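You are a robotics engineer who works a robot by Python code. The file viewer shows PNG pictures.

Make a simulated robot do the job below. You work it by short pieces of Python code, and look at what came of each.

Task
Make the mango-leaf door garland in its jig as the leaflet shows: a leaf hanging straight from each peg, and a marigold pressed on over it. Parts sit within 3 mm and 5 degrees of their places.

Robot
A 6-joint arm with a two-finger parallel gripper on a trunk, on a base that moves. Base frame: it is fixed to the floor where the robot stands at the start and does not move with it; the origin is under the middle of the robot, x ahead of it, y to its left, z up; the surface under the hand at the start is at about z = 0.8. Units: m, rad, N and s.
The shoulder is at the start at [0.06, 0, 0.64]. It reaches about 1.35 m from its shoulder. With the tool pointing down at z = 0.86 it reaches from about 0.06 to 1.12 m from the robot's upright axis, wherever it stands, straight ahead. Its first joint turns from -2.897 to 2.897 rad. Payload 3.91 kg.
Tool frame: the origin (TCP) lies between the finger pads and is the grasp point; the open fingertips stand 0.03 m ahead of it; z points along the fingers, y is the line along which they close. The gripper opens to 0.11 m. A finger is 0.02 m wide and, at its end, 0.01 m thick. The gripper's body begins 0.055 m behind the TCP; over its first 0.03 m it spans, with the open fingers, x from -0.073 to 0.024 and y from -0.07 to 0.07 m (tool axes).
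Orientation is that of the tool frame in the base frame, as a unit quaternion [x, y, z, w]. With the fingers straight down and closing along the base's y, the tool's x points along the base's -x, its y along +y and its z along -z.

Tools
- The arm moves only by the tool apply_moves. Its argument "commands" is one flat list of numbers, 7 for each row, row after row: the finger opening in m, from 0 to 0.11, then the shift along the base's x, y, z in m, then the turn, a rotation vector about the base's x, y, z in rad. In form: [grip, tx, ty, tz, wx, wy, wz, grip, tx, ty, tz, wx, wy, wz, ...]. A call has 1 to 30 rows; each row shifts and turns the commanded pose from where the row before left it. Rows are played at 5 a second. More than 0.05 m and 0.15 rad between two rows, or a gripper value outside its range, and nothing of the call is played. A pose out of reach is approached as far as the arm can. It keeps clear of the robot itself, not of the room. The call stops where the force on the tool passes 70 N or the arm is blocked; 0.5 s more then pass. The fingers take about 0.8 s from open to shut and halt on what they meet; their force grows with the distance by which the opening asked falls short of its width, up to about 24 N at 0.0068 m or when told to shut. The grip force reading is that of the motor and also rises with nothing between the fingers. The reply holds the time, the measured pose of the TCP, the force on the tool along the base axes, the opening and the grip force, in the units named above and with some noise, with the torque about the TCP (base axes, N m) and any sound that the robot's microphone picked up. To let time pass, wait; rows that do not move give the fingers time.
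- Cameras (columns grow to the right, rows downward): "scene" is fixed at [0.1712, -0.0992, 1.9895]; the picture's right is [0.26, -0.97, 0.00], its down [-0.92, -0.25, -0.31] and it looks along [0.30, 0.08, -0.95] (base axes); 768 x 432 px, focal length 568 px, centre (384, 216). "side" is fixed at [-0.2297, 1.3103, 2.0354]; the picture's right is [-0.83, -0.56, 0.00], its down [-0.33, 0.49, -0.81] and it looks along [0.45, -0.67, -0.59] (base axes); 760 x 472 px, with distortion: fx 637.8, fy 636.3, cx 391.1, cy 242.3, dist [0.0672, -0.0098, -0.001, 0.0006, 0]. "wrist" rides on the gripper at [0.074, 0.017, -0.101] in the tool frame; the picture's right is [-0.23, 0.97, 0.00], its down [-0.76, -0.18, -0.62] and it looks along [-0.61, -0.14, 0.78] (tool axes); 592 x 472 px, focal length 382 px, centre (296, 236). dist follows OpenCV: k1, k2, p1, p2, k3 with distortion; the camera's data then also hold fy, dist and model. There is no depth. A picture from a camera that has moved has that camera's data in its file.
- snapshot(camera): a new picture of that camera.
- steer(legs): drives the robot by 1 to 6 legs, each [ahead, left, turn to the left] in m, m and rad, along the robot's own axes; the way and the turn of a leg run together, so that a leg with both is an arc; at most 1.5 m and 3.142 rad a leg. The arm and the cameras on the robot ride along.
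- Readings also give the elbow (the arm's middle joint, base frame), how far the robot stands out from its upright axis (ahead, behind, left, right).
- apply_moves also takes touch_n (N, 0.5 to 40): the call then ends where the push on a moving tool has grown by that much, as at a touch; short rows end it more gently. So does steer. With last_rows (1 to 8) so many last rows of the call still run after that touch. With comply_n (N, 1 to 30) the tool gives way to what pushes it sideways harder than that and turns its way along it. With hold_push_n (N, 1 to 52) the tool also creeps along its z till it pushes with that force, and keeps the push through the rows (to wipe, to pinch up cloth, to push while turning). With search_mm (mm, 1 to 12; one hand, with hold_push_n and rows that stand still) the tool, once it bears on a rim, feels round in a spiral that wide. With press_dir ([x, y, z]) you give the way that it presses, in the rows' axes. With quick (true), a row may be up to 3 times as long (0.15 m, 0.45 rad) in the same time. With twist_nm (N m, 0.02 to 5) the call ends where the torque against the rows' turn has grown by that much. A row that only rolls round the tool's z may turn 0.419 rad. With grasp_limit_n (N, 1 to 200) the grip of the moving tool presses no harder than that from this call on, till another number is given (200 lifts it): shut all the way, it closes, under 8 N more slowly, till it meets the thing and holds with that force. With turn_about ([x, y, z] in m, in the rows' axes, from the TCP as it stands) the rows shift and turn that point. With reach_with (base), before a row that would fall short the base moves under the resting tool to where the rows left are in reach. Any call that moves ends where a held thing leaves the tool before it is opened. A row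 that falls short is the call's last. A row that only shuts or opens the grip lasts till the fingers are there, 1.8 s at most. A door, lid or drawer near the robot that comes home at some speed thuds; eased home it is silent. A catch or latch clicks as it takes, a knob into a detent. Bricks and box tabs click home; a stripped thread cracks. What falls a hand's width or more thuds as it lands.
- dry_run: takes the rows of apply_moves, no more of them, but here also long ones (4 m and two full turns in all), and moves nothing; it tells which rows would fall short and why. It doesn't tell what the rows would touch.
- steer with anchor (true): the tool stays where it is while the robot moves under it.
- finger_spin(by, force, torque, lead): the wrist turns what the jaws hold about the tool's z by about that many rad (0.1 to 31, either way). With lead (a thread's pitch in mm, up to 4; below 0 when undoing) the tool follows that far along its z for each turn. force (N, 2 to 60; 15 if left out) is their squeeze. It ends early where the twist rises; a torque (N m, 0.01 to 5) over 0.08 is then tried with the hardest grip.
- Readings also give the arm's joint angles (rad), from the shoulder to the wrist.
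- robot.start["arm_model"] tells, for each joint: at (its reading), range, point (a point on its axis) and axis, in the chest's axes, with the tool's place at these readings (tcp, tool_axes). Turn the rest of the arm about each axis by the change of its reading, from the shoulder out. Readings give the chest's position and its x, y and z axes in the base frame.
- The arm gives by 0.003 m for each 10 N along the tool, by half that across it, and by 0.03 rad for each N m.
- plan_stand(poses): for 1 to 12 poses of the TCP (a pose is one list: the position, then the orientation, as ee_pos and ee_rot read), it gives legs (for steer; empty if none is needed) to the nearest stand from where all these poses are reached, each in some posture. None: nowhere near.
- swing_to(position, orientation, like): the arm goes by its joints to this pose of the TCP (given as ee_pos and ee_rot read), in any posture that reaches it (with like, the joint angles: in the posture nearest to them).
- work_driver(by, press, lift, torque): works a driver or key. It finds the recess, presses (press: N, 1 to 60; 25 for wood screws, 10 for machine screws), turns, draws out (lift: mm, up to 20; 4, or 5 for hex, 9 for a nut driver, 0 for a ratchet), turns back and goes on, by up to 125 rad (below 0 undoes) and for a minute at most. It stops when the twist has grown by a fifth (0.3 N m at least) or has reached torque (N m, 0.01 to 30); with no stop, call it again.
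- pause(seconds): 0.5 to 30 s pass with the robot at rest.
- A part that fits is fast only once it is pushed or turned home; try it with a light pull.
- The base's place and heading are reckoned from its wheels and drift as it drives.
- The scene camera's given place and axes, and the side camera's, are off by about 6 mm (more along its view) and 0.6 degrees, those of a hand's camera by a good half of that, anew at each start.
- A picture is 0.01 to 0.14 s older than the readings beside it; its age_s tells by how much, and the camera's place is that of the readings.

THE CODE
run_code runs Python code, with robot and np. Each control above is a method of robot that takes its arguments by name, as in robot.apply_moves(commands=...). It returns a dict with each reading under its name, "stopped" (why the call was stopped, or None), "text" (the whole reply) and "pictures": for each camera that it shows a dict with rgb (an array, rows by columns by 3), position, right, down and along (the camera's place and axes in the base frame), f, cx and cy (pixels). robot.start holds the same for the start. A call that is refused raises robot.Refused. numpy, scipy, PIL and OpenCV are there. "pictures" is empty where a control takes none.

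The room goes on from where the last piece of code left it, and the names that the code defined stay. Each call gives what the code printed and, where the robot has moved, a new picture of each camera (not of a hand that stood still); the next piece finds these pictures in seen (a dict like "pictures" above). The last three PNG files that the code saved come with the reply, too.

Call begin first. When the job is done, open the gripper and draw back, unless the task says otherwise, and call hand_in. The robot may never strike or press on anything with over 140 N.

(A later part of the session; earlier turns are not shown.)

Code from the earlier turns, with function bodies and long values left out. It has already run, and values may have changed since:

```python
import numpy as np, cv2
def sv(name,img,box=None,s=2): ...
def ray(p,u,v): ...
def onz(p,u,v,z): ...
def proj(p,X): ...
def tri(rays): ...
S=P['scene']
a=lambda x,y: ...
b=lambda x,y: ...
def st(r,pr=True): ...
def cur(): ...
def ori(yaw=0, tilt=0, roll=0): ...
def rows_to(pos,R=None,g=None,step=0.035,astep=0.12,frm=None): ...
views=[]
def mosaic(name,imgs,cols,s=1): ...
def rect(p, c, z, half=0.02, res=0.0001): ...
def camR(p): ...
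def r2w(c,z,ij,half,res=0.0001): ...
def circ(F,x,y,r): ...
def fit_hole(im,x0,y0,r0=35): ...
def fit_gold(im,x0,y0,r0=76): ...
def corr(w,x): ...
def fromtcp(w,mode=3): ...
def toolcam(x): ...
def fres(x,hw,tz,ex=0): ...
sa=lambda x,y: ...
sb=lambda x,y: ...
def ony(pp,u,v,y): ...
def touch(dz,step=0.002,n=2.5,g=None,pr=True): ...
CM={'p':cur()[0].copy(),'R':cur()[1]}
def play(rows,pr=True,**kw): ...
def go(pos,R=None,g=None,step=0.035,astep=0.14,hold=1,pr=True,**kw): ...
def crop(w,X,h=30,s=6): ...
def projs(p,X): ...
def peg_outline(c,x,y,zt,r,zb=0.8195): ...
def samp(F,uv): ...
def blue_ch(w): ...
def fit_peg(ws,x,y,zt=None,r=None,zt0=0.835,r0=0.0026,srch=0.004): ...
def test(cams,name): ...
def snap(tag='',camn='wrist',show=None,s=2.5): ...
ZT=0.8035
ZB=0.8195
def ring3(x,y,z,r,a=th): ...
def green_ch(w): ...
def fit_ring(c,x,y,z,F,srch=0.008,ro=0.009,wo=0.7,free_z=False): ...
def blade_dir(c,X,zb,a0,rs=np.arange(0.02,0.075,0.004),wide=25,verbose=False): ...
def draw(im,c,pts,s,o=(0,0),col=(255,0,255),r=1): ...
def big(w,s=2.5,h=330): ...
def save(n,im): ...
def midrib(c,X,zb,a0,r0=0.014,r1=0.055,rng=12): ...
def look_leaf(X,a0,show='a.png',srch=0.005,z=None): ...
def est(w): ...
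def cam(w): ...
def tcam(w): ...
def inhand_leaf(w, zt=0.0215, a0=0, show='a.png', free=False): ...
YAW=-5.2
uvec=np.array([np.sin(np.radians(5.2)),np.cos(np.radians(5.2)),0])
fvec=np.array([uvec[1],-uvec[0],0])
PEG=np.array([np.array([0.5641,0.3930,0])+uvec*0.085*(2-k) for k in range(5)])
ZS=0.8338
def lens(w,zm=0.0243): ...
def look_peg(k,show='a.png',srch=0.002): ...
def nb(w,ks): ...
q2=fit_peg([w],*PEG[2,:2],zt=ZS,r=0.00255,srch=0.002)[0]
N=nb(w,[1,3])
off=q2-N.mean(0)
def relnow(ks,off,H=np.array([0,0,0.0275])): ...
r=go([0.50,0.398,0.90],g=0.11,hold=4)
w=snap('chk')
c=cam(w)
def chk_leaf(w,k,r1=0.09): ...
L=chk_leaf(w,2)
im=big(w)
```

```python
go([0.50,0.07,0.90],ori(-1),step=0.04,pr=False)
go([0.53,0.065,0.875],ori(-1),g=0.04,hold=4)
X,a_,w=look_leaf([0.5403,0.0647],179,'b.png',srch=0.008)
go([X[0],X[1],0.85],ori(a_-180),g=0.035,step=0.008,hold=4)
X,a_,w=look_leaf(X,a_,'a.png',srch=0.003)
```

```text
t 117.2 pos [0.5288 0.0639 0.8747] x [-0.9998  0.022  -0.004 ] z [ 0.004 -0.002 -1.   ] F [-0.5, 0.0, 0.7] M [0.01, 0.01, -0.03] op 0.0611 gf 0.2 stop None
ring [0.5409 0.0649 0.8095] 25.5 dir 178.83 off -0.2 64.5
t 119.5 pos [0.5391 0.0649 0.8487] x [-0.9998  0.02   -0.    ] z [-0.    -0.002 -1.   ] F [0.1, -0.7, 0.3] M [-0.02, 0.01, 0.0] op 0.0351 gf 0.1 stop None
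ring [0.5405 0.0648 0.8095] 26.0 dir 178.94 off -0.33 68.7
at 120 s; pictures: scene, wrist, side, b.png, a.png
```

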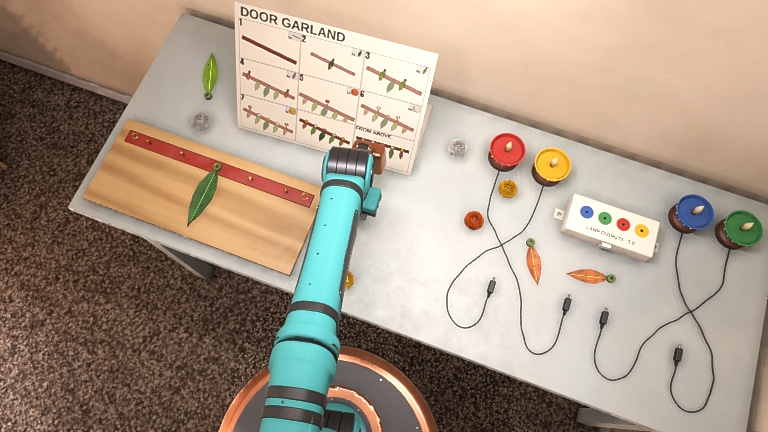

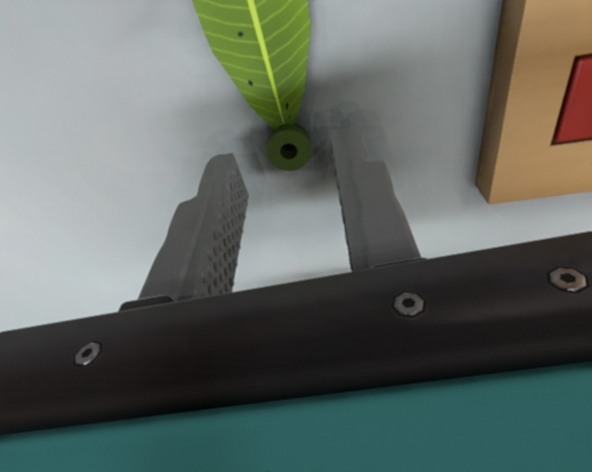

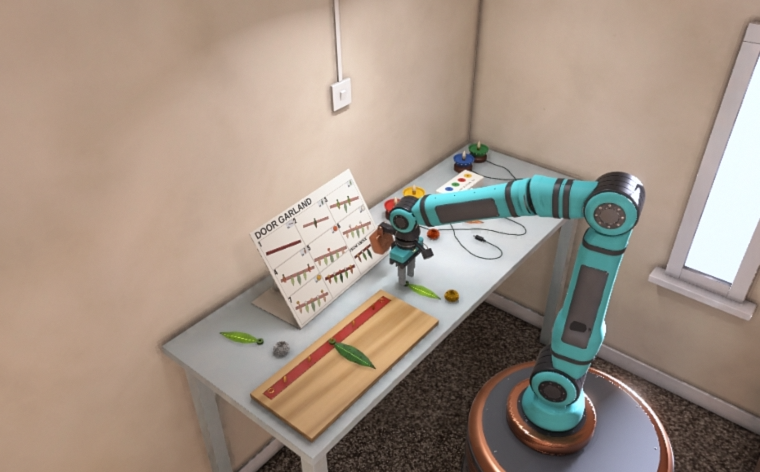

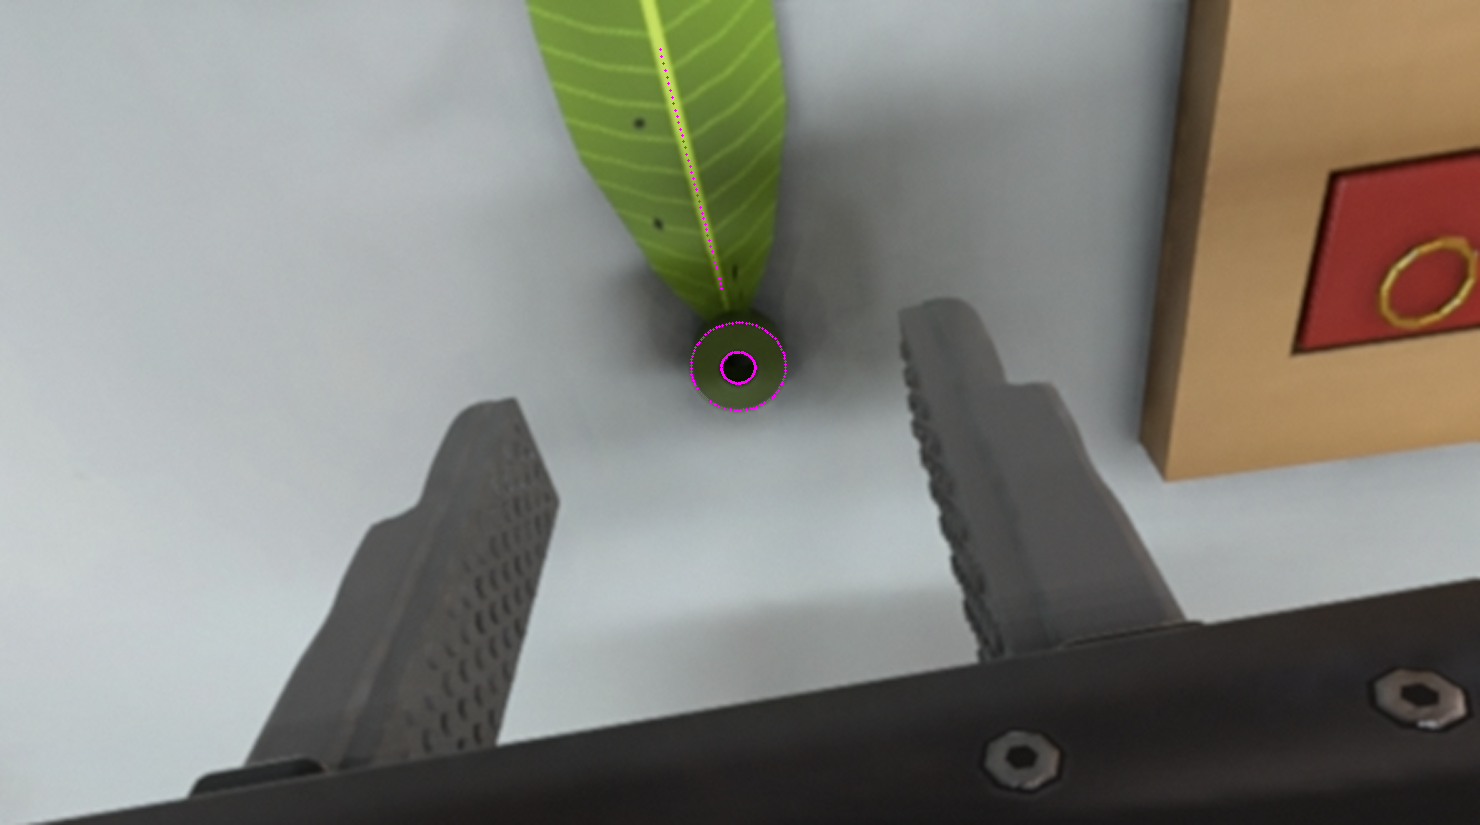

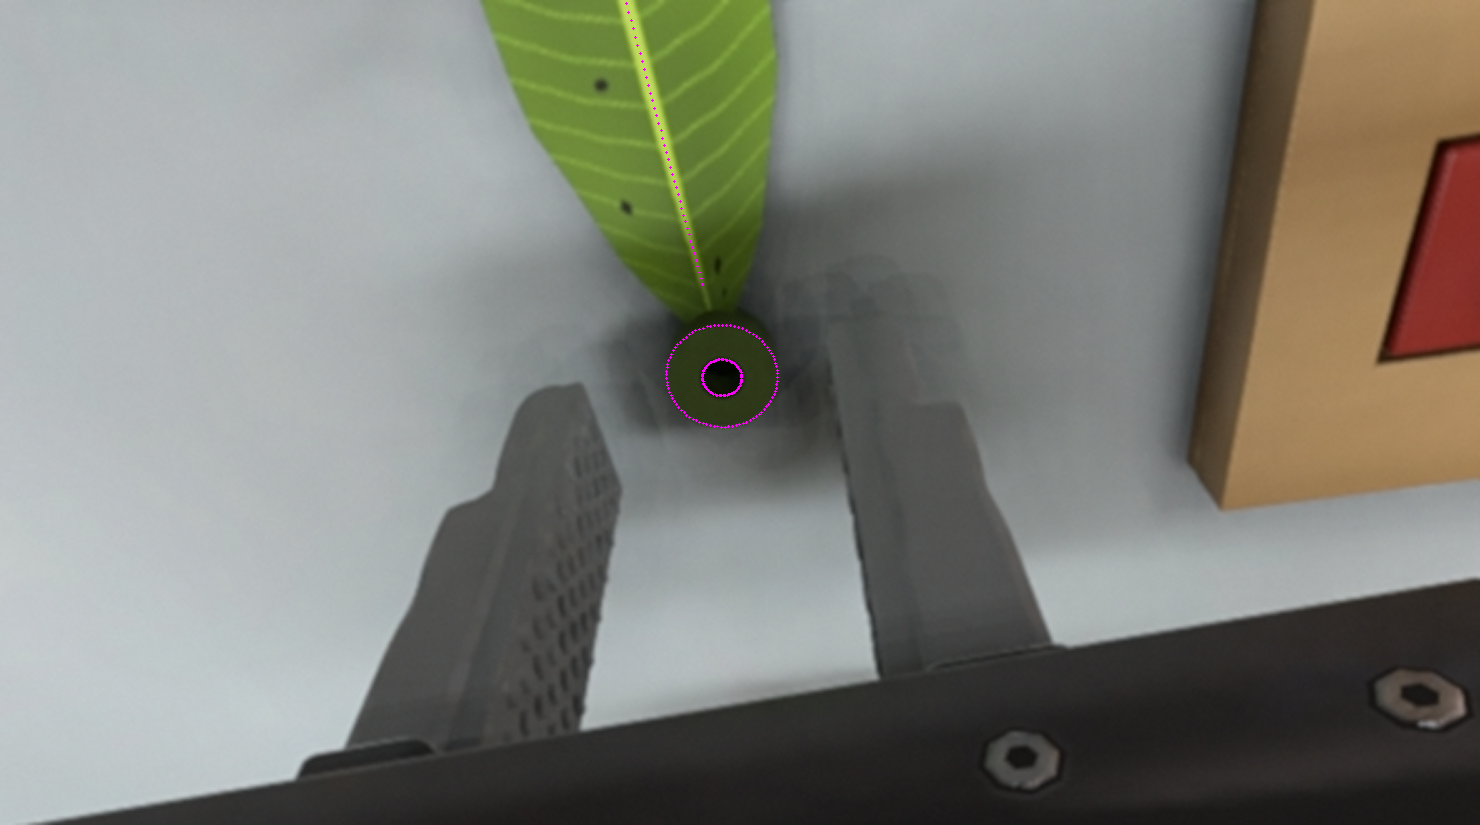

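```python
def pick_leaf(X,yaw):
    go([X[0],X[1],0.834],ori(yaw),g=0.03,step=0.005,hold=1,pr=False)
    touch(0.007,0.0007,2.0)
    play([[0.03,0,0,0.0008,0,0,0],[0.03,0,0,0,0,0,0]],pr=False)
    play([[0.0,0,0,0,0,0,0]]*3,grasp_limit_n=14)
    w=snap('grip'); H0,a0=inhand_leaf(w,show=None)
    go(CM['p']+[0,0,0.05],step=0.01,hold=3)
    w=snap('held'); H,ah=inhand_leaf(w,show='c.png'); Hl=lens(w); print('lens',Hl)
    return np.array([Hl[0],Hl[1],0.0275]),ah
def pre_peg(k,yaw,ks,z=0.871):
    tgt=PEG[k]-0.022*fvec+0.002*uvec
    go([tgt[0],tgt[1],0.905],ori(yaw),step=0.04,pr=False)
    go([tgt[0],tgt[1],z],ori(yaw),step=0.008,hold=5)
    rel,Rm,w=look_peg(k)
    q=fit_peg([w],*PEG[k,:2],zt=ZS,r=0.00255,srch=0.002)[0]; N=nb(w,ks); print('nb',N-PEG[ks,:2],'self',q-PEG[k,:2], 'lens',lens(w))
    return q-N.mean(0),q
H,ah=pick_leaf(X,a_-180)
go([CM['p'][0],CM['p'][1],0.905],pr=False)
off,q=pre_peg(3,YAW-ah*-1,[2,4])
```

```text
t 122.6 pos [0.538  0.0655 0.8294] x [-0.9998  0.018  -0.004 ] z [ 0.004 -0.    -1.   ] F [0.8, 0.0, 1.1] M [-0.01, -0.02, 0.02] op 0.0299 gf 0.1 stop stopped in row 7: the force on the tool changed by as much as was asked; the commanded pose now lies on the row's line, as far along as the tool got
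t 124.7 pos [0.5399 0.0645 0.8306] x [-0.9998  0.018  -0.004 ] z [ 0.004 -0.    -1.   ] F [0.4, 0.2, 0.4] M [0.0, 0.0, 0.03] op 0.0174 gf 12.5 stop None
in hand (x,-y,-z) [-0.0007  0.0002 -0.0215] 13.4 dir -0.41 off -0.33 70.5
t 126.6 pos [0.5398 0.0642 0.8807] x [-0.9998  0.018  -0.004 ] z [ 0.004 -0.    -1.   ] F [-0.5, 0.1, 0.2] M [0.01, 0.01, 0.0] op 0.0174 gf 12.6 stop None
in hand (x,-y,-z) [ 0.0002 -0.     -0.0215] 13.2 dir -0.38 off -0.13 71.2
lens [-0.0002 -0.      0.0243]
t 132.0 pos [0.5339 0.3134 0.871 ] x [-0.9958  0.0919 -0.0018] z [ 0.0022  0.0039 -1.    ] F [0.6, 0.2, -0.2] M [0.0, -0.02, 0.01] op 0.0174 gf 12.7 stop None
peg [0.5569 0.3081] 0.109 rel [ 0.0227 -0.0049 -0.0376] -> cmd [0.5574 0.3074]
nb [[ 0.0002 -0.0003]
 [ 0.0005 -0.0009]] self [ 0.0005 -0.0003] lens [-0.0001 -0.0001  0.0243]
at 132 s; pictures: scene, wrist, side, c.png, a.png
```

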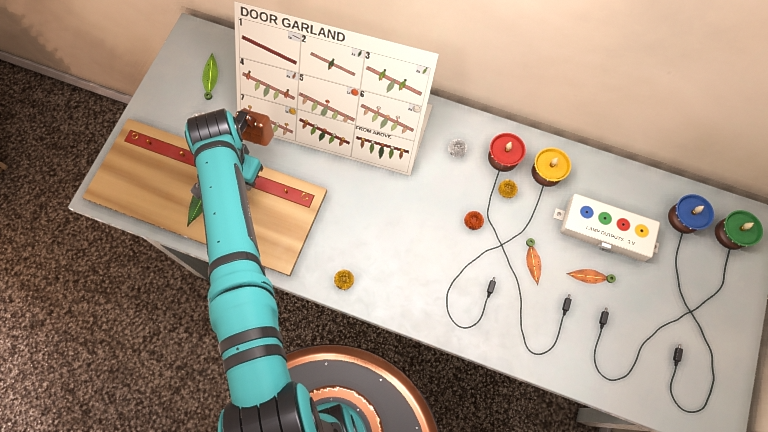

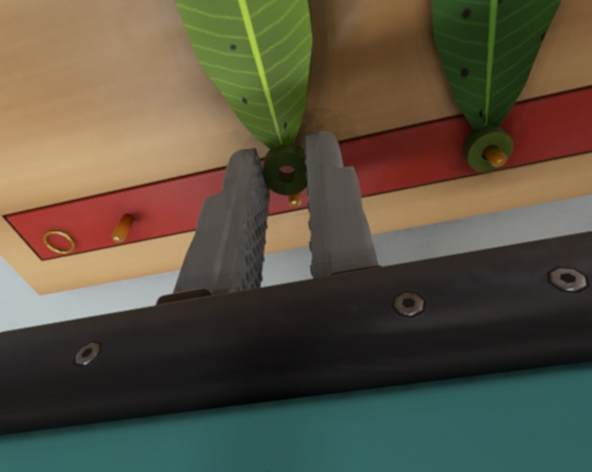

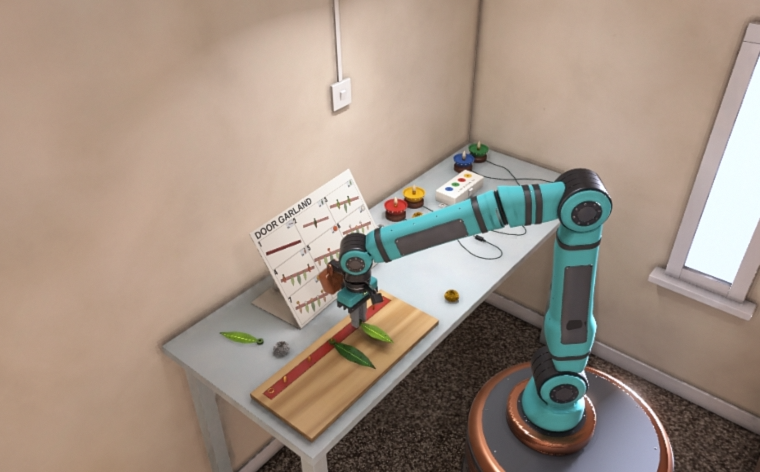

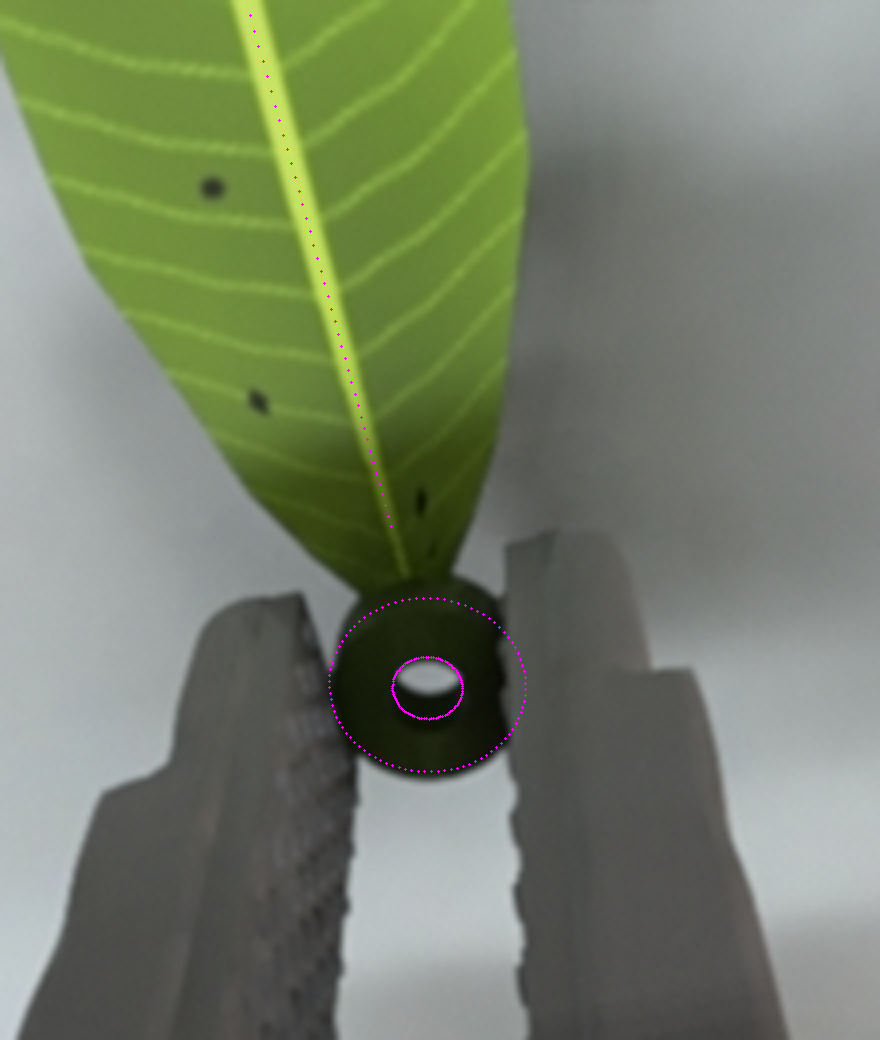

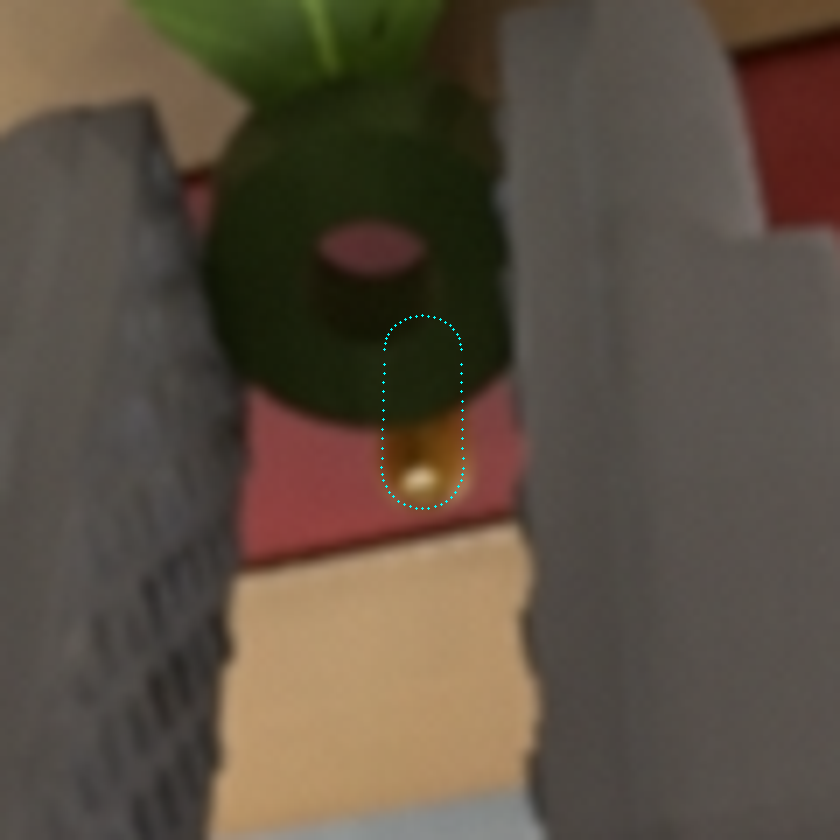

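```python
PEG[:,0]+=0.0005
def thread(k,q,off,ks,H,yaw):
    R=ori(yaw); t=np.r_[q,0]-R.as_matrix()@H
    go([t[0],t[1],0.868],R,step=0.005,hold=5)
    e,w=relnow(ks,off,H)
    if np.linalg.norm(e)>0.0025: print('large error, stop'); return False
    play([[0,*(e*0.7),-0.001,0,0,0]],pr=False)
    r=touch(0.011,0.001,2.5)
    w=snap('ins'); sv('a.png',w['rgb'],(200,80,380,240),5)
    return not r['stopped']
def seat(k):
    r=touch(0.012,0.0008,3)
    r=st(robot.pause(seconds=0.6)); print([l for l in r['text'].split('\n') if 'mean' in l or 'sound' in l])
    if r['ee_pos'][2]>0.8505: print('too high'); return
    play([[0.021,0,0,0,0,0,0],[0.025,0,0,0,0,0,0],[0.03,0,0,0,0,0,0],[0.03,0,0,0,0,0,0]])
    go(CM['p']+[0,0,0.04],step=0.008,pr=False)
    t=PEG[k]-0.06*fvec
    go([t[0],t[1],0.90],ori(YAW),g=0.11,hold=4)
    w=snap('chk'); c=cam(w); L=chk_leaf(w,k,0.08); im=big(w); draw(im,c,L,2.5); draw(im,c,ring3(*PEG[k,:2],ZB+0.007,0.009),2.5); save('b.png',im)
ok=thread(3,q,off,[2,4],H,YAW-ah)
if ok: seat(3)
```

```text
t 134.1 pos [0.5561 0.309  0.8687] x [-0.9966  0.0819 -0.0059] z [ 0.0061  0.0018 -1.    ] F [0.6, -0.7, -0.7] M [0.0, -0.01, -0.01] op 0.0174 gf 12.4 stop None
peg - hole (mm) [0.2866 0.0826] spacing 0.16925972897010463 est-cmd [-0.6208  0.1695  0.178 ]
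t 137.4 pos [0.5555 0.3072 0.8569] x [-0.9966  0.0819 -0.0059] z [ 0.0061  0.0018 -1.    ] F [-1.0, 0.1, -0.9] M [0.01, -0.02, 0.01] op 0.0174 gf 12.6 stop None
t 140.6 pos [0.5563 0.3104 0.8473] x [-0.9966  0.0819 -0.0059] z [ 0.0061  0.0018 -1.    ] F [0.4, -1.0, 1.1] M [-0.05, 0.0, 0.02] op 0.0174 gf 12.1 stop stopped in row 14: the force on the tool changed by as much as was asked; the commanded pose now lies on the row's line, as far along as the tool got
t 141.2 pos [0.5564 0.31   0.8474] x [-0.9966  0.0819 -0.0059] z [ 0.0061  0.0018 -1.    ] F [0.3, 0.2, 0.7] M [0.01, 0.0, 0.0] op 0.0174 gf 12.0 stop None
['mean force: [-0.44, 0.23, 0.79]']
t 142.2 pos [0.5565 0.3102 0.8476] x [-0.9963  0.0859 -0.0059] z [ 0.0061  0.0017 -1.    ] F [0.7, 0.2, -0.4] M [-0.02, -0.02, -0.01] op 0.0305 gf 0.1 stop None
t 145.1 pos [0.4971 0.315  0.9008] x [-0.9956  0.0939 -0.006 ] z [ 0.006  -0.0003 -1.    ] F [-0.1, -0.2, -0.6] M [-0.01, 0.02, 0.0] op 0.11 gf 0.2 stop None
leaf 3 dir 174.53 dev -0.27 off 0.15 65.5
at 145 s; pictures: scene, wrist, side, a.png, b.png
```

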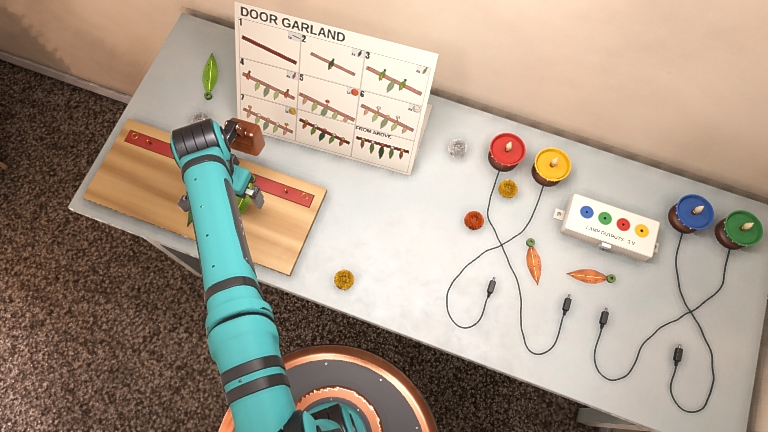

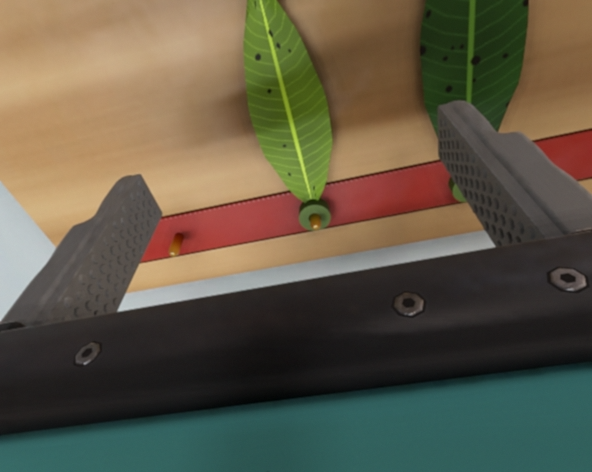

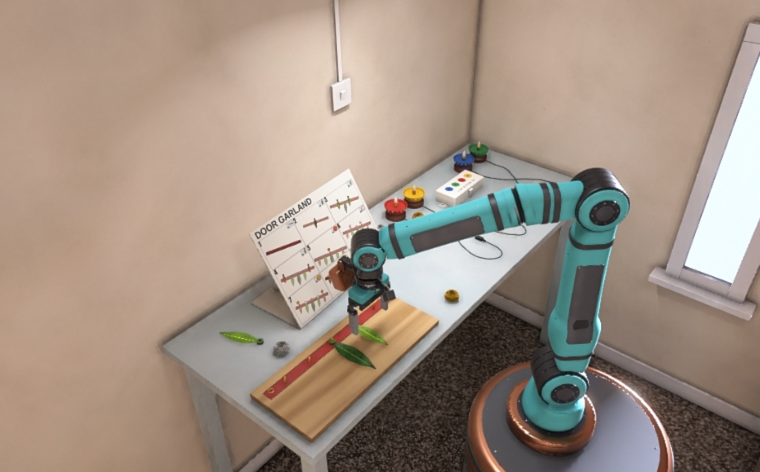

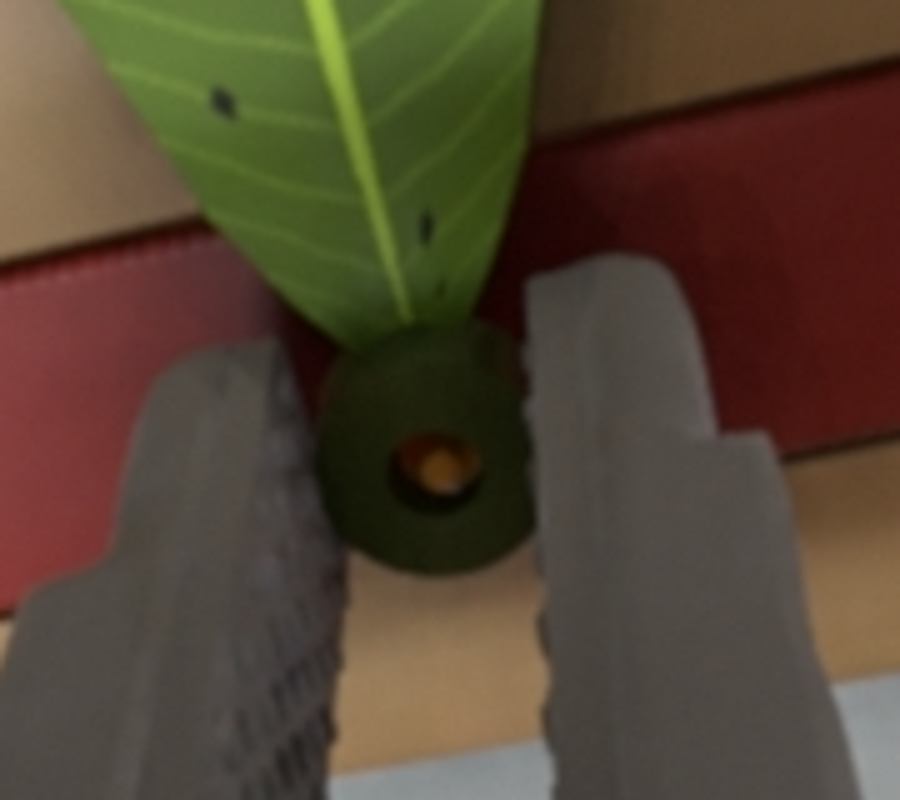

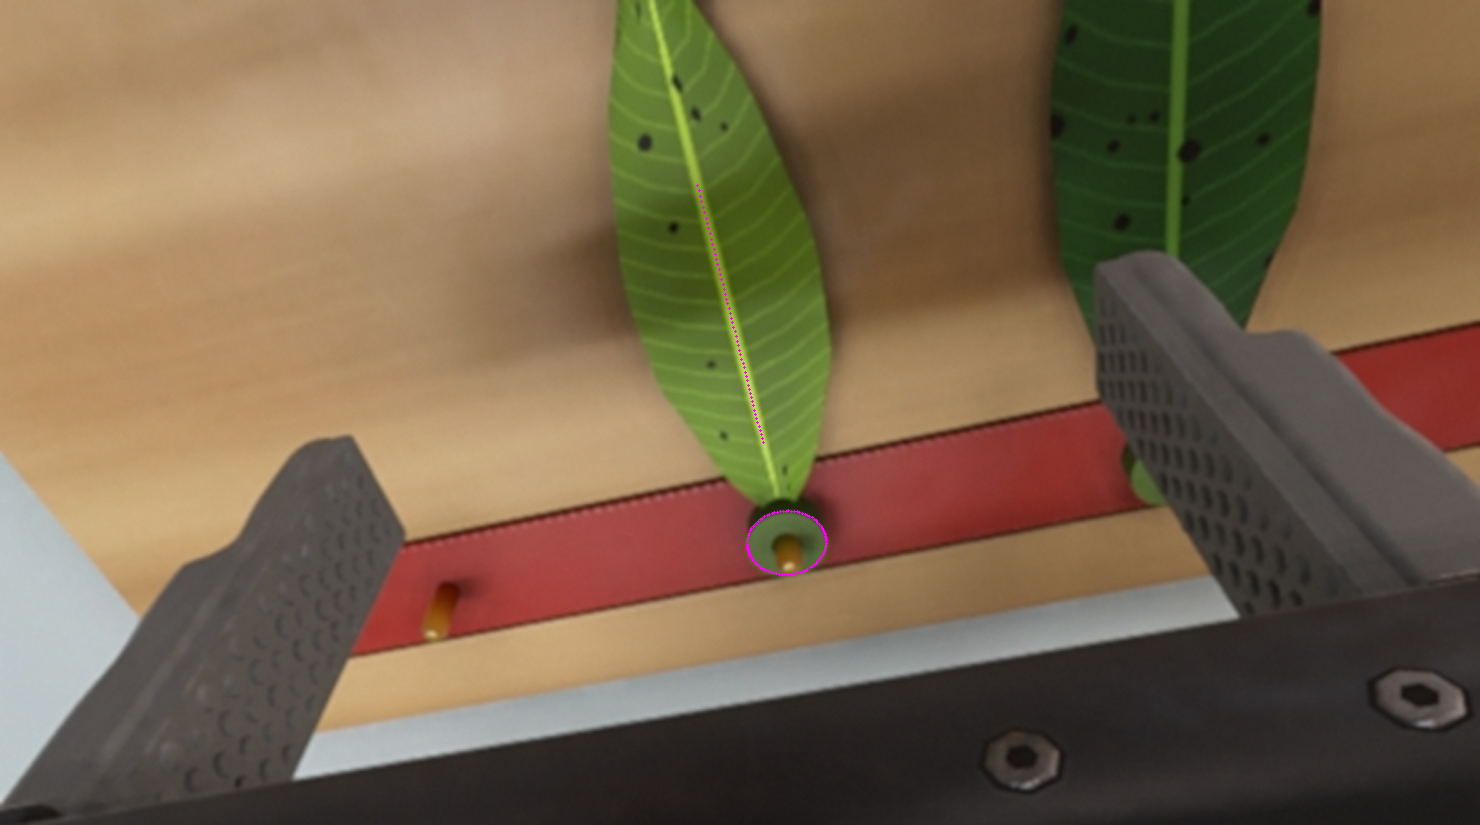

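```python
print(onz(S,310+640/8,140+600/8,1.02))
go([0.55,0.52,0.93],ori(YAW),pr=False)
go([0.57,0.53,0.93],ori(95),pr=False,hold=0)
r=go([0.60,0.53,0.93],ori(196)); print(r['joint angles'])
r=go([0.745,0.52,0.90],ori(196),g=0.06,hold=4); print(r['joint angles'])
X,a_,w=look_leaf([0.735,0.485],16,'a.png',srch=0.012)
```

```text
[ 0.4856 -0.0251  1.02  ]
t 153.6 pos [0.5974 0.5314 0.9295] x [ 0.9597  0.2811 -0.002 ] z [-0.002  -0.0003 -1.    ] F [0.2, -0.3, -0.3] M [-0.01, 0.0, 0.0] op 0.11 gf 0.0 stop None
[-0.78, 0.278, 0.0, 1.485, 0.0, 1.379, -2.646]
t 155.4 pos [0.7436 0.5221 0.9004] x [ 0.9624  0.2713 -0.0102] z [-0.0096 -0.0033 -0.9999] F [0.4, -1.0, 0.0] M [0.0, 0.01, -0.03] op 0.0619 gf 0.1 stop None
[-0.651, 0.468, 0.0, 1.257, 0.002, 1.421, -2.768]
ring [0.7384 0.4854 0.8095] 28.9 dir 16.55 off 0.02 65.6
at 155 s; pictures: scene, wrist, side, a.png
```

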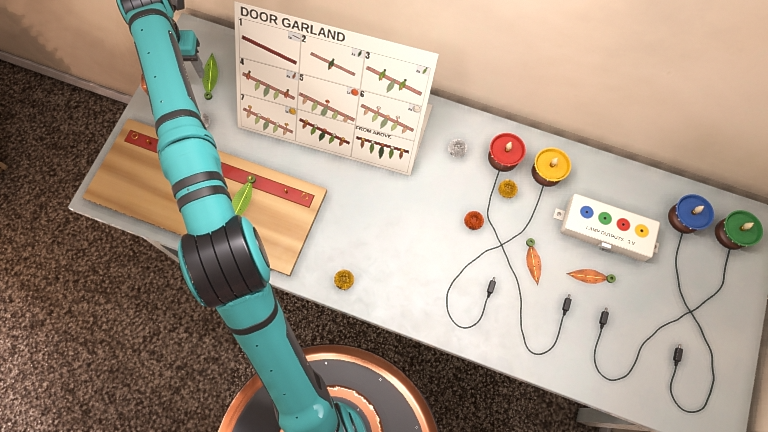

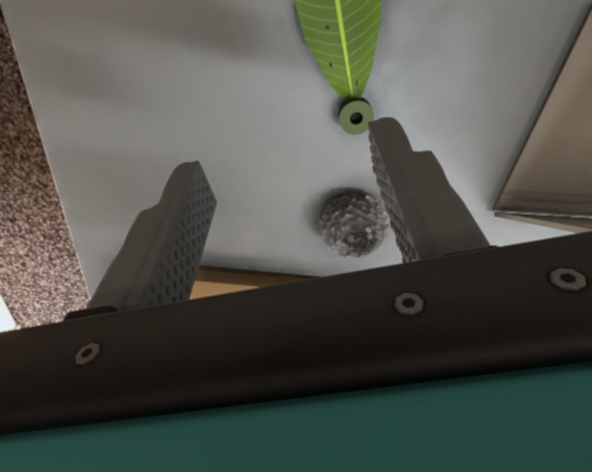

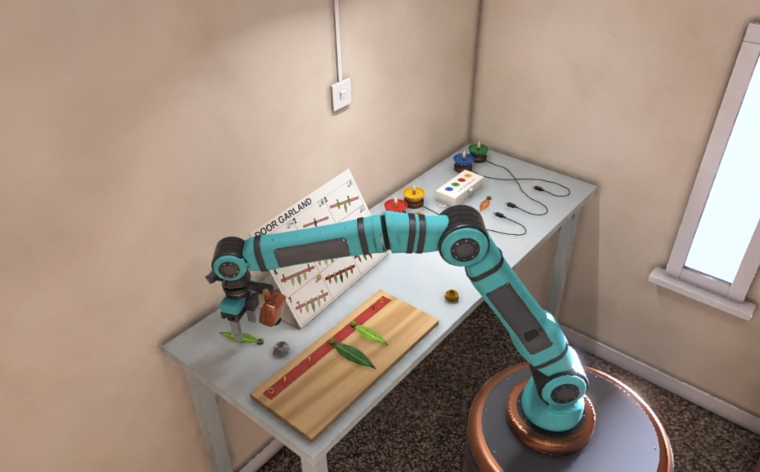

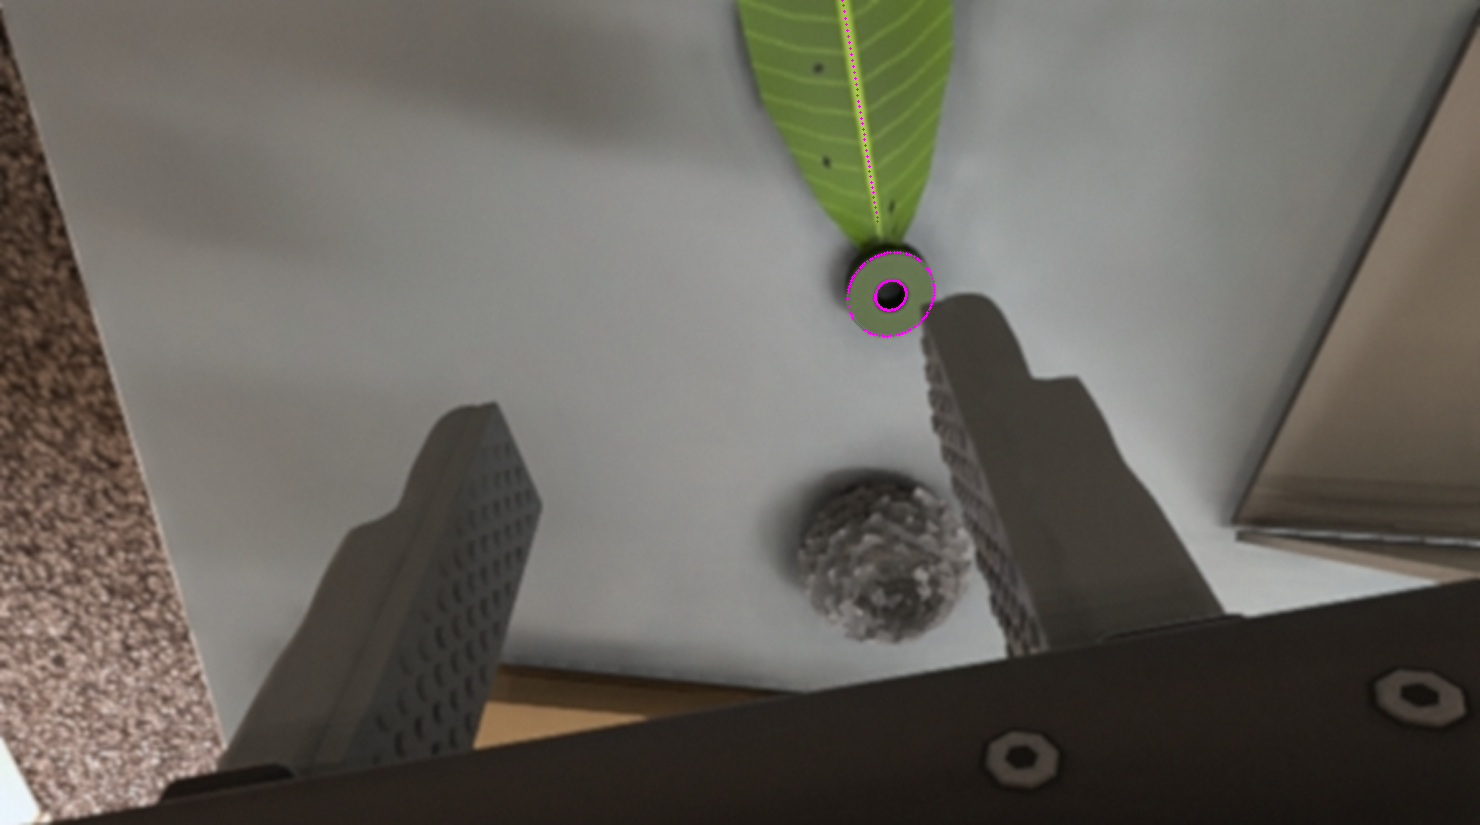

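```python
print('leaflet corner',onz(cam(w),1236/2.5,528/2.5,ZT))
go([X[0],X[1],0.875],ori(180+a_),g=0.035,step=0.015,hold=1,touch_n=6)
go([X[0],X[1],0.85],ori(180+a_),g=0.035,step=0.008,hold=4)
X,a_,w=look_leaf(X,a_,'a.png',srch=0.003)
```

```text
leaflet corner [0.6784 0.3873 0.8035]
t 157.7 pos [0.7365 0.4875 0.8751] x [ 0.9586  0.2849 -0.0042] z [-0.0037 -0.0026 -1.    ] F [0.1, -0.8, -0.4] M [-0.03, 0.04, -0.02] op 0.035 gf 0.0 stop None
t 159.4 pos [0.7378 0.4882 0.8506] x [ 0.9585  0.2849 -0.0082] z [-0.0076 -0.0031 -1.    ] F [0.4, 0.2, -0.9] M [0.02, 0.02, 0.02] op 0.035 gf 0.1 stop None
ring [0.7386 0.4856 0.8095] 21.9 dir 16.58 off -0.33 54.7
at 159 s; pictures: scene, wrist, side, a.png
```

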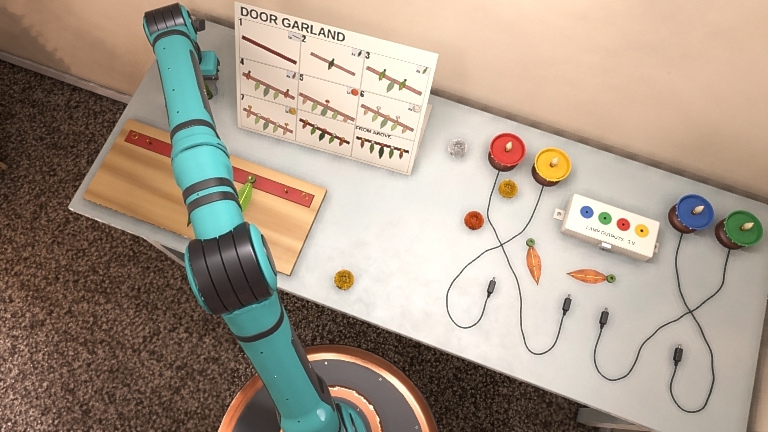

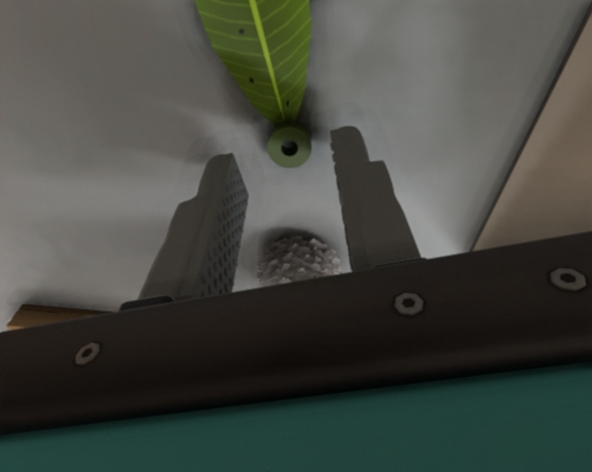

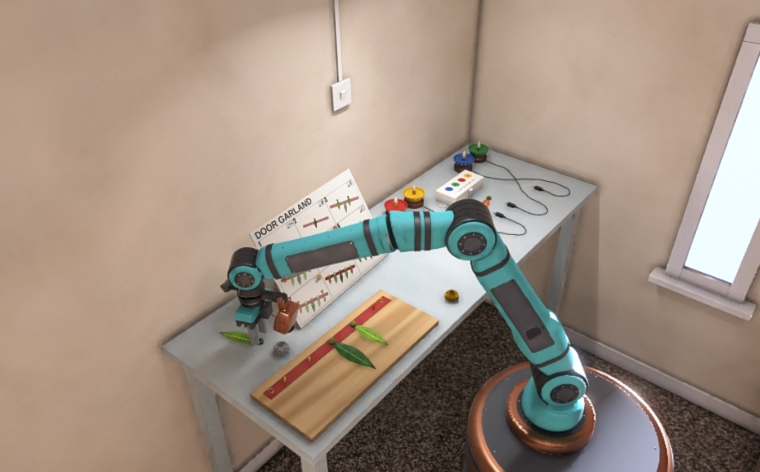

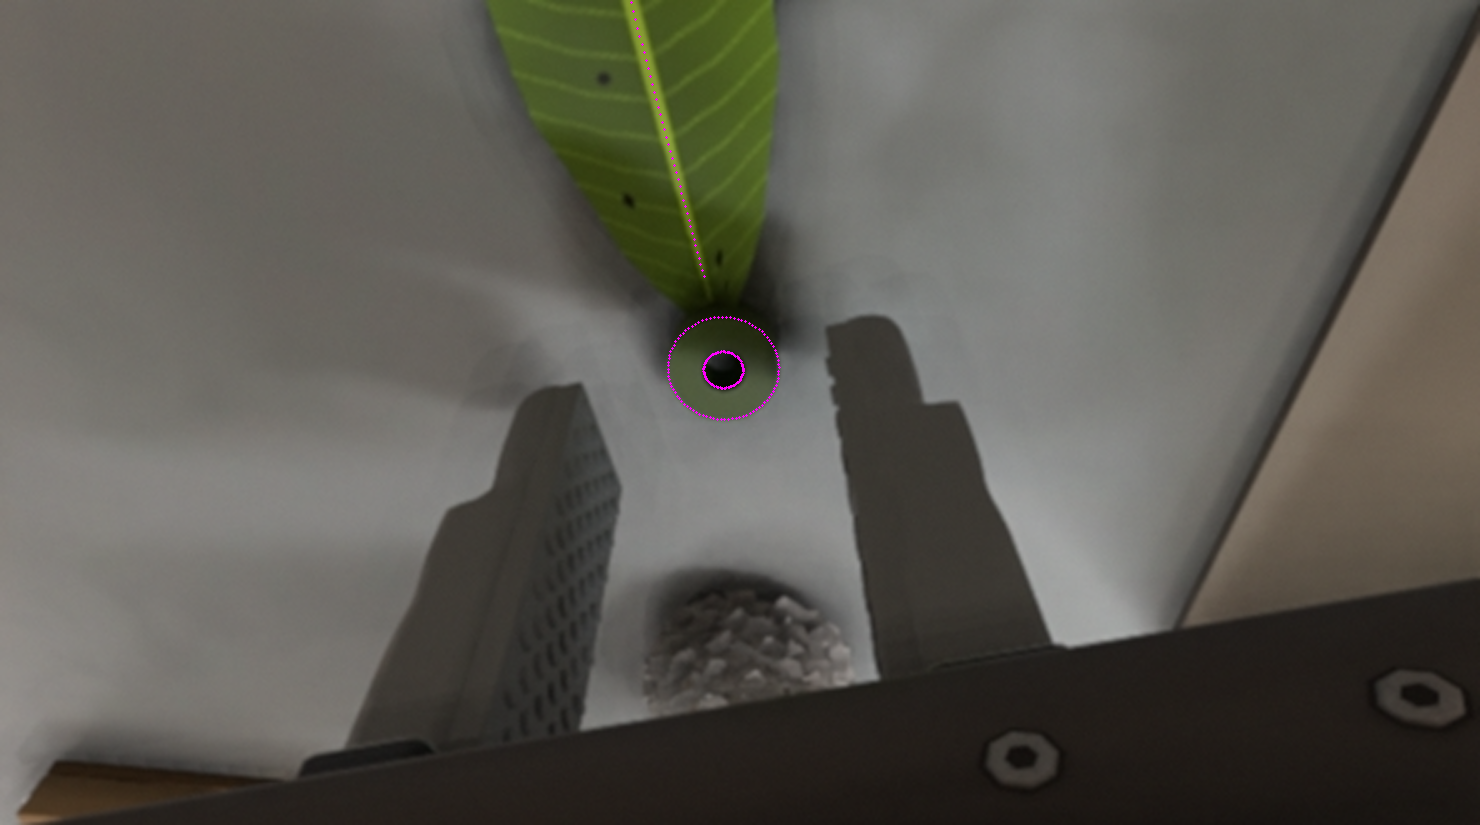

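```python
H,ah=pick_leaf(X,180+a_)
go([0.735,0.51,0.915],pr=False,step=0.02,hold=0)
go([0.57,0.54,0.915],pr=False,step=0.025)
go([0.56,0.53,0.915],ori(95),pr=False,hold=0,astep=0.1)
go([0.55,0.50,0.91],ori(YAW-ah),pr=False,astep=0.1)
off,q=pre_peg(1,YAW-ah,[0,2])
w=views[-1]; inhand_leaf(w,show='b.png')
```

```text
t 163.1 pos [0.7378 0.487  0.831 ] x [ 0.9585  0.2849 -0.0102] z [-0.0096 -0.0034 -0.9999] F [0.7, -0.2, -0.2] M [-0.02, -0.01, 0.0] op 0.0301 gf 0.0 stop stopped in row 10: the force on the tool changed by as much as was asked; the commanded pose now lies on the row's line, as far along as the tool got
t 165.0 pos [0.7356 0.4863 0.831 ] x [ 0.9579  0.287  -0.0105] z [-0.0093 -0.0054 -0.9999] F [0.4, 0.1, 0.5] M [0.0, 0.02, 0.02] op 0.0173 gf 13.0 stop None
in hand (x,-y,-z) [-0.0006  0.0002 -0.0215] 11.5 dir -0.74 off -0.32 50.4
t 166.9 pos [0.7373 0.4861 0.8813] x [ 0.9579  0.287  -0.0105] z [-0.0093 -0.0054 -0.9999] F [-0.3, -1.2, 0.1] M [-0.01, -0.03, -0.02] op 0.0173 gf 13.0 stop None
in hand (x,-y,-z) [-0.0001  0.0002 -0.0215] 8.1 dir -0.84 off -0.26 47.6
lens [-0.0001 -0.0001  0.0243]
t 181.1 pos [0.5474 0.4807 0.8698] x [-0.9977  0.068  -0.002 ] z [ 0.002  -0.0001 -1.    ] F [0.1, 0.8, 0.3] M [0.01, 0.0, -0.02] op 0.0173 gf 13.0 stop None
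peg [0.5738 0.4787] 0.164 rel [ 0.0251 -0.0028 -0.0366] -> cmd [0.5757 0.4788]
nb [[ 0.0011  0.0013]
 [ 0.0019 -0.0007]] self [0.0015 0.0011] lens [ 0.     -0.0001  0.0243]
in hand (x,-y,-z) [-0.0002  0.0002 -0.0215] 11.6 dir -0.75 off -0.3 69.2
at 181 s; pictures: scene, wrist, side, c.png, a.png, b.png
```

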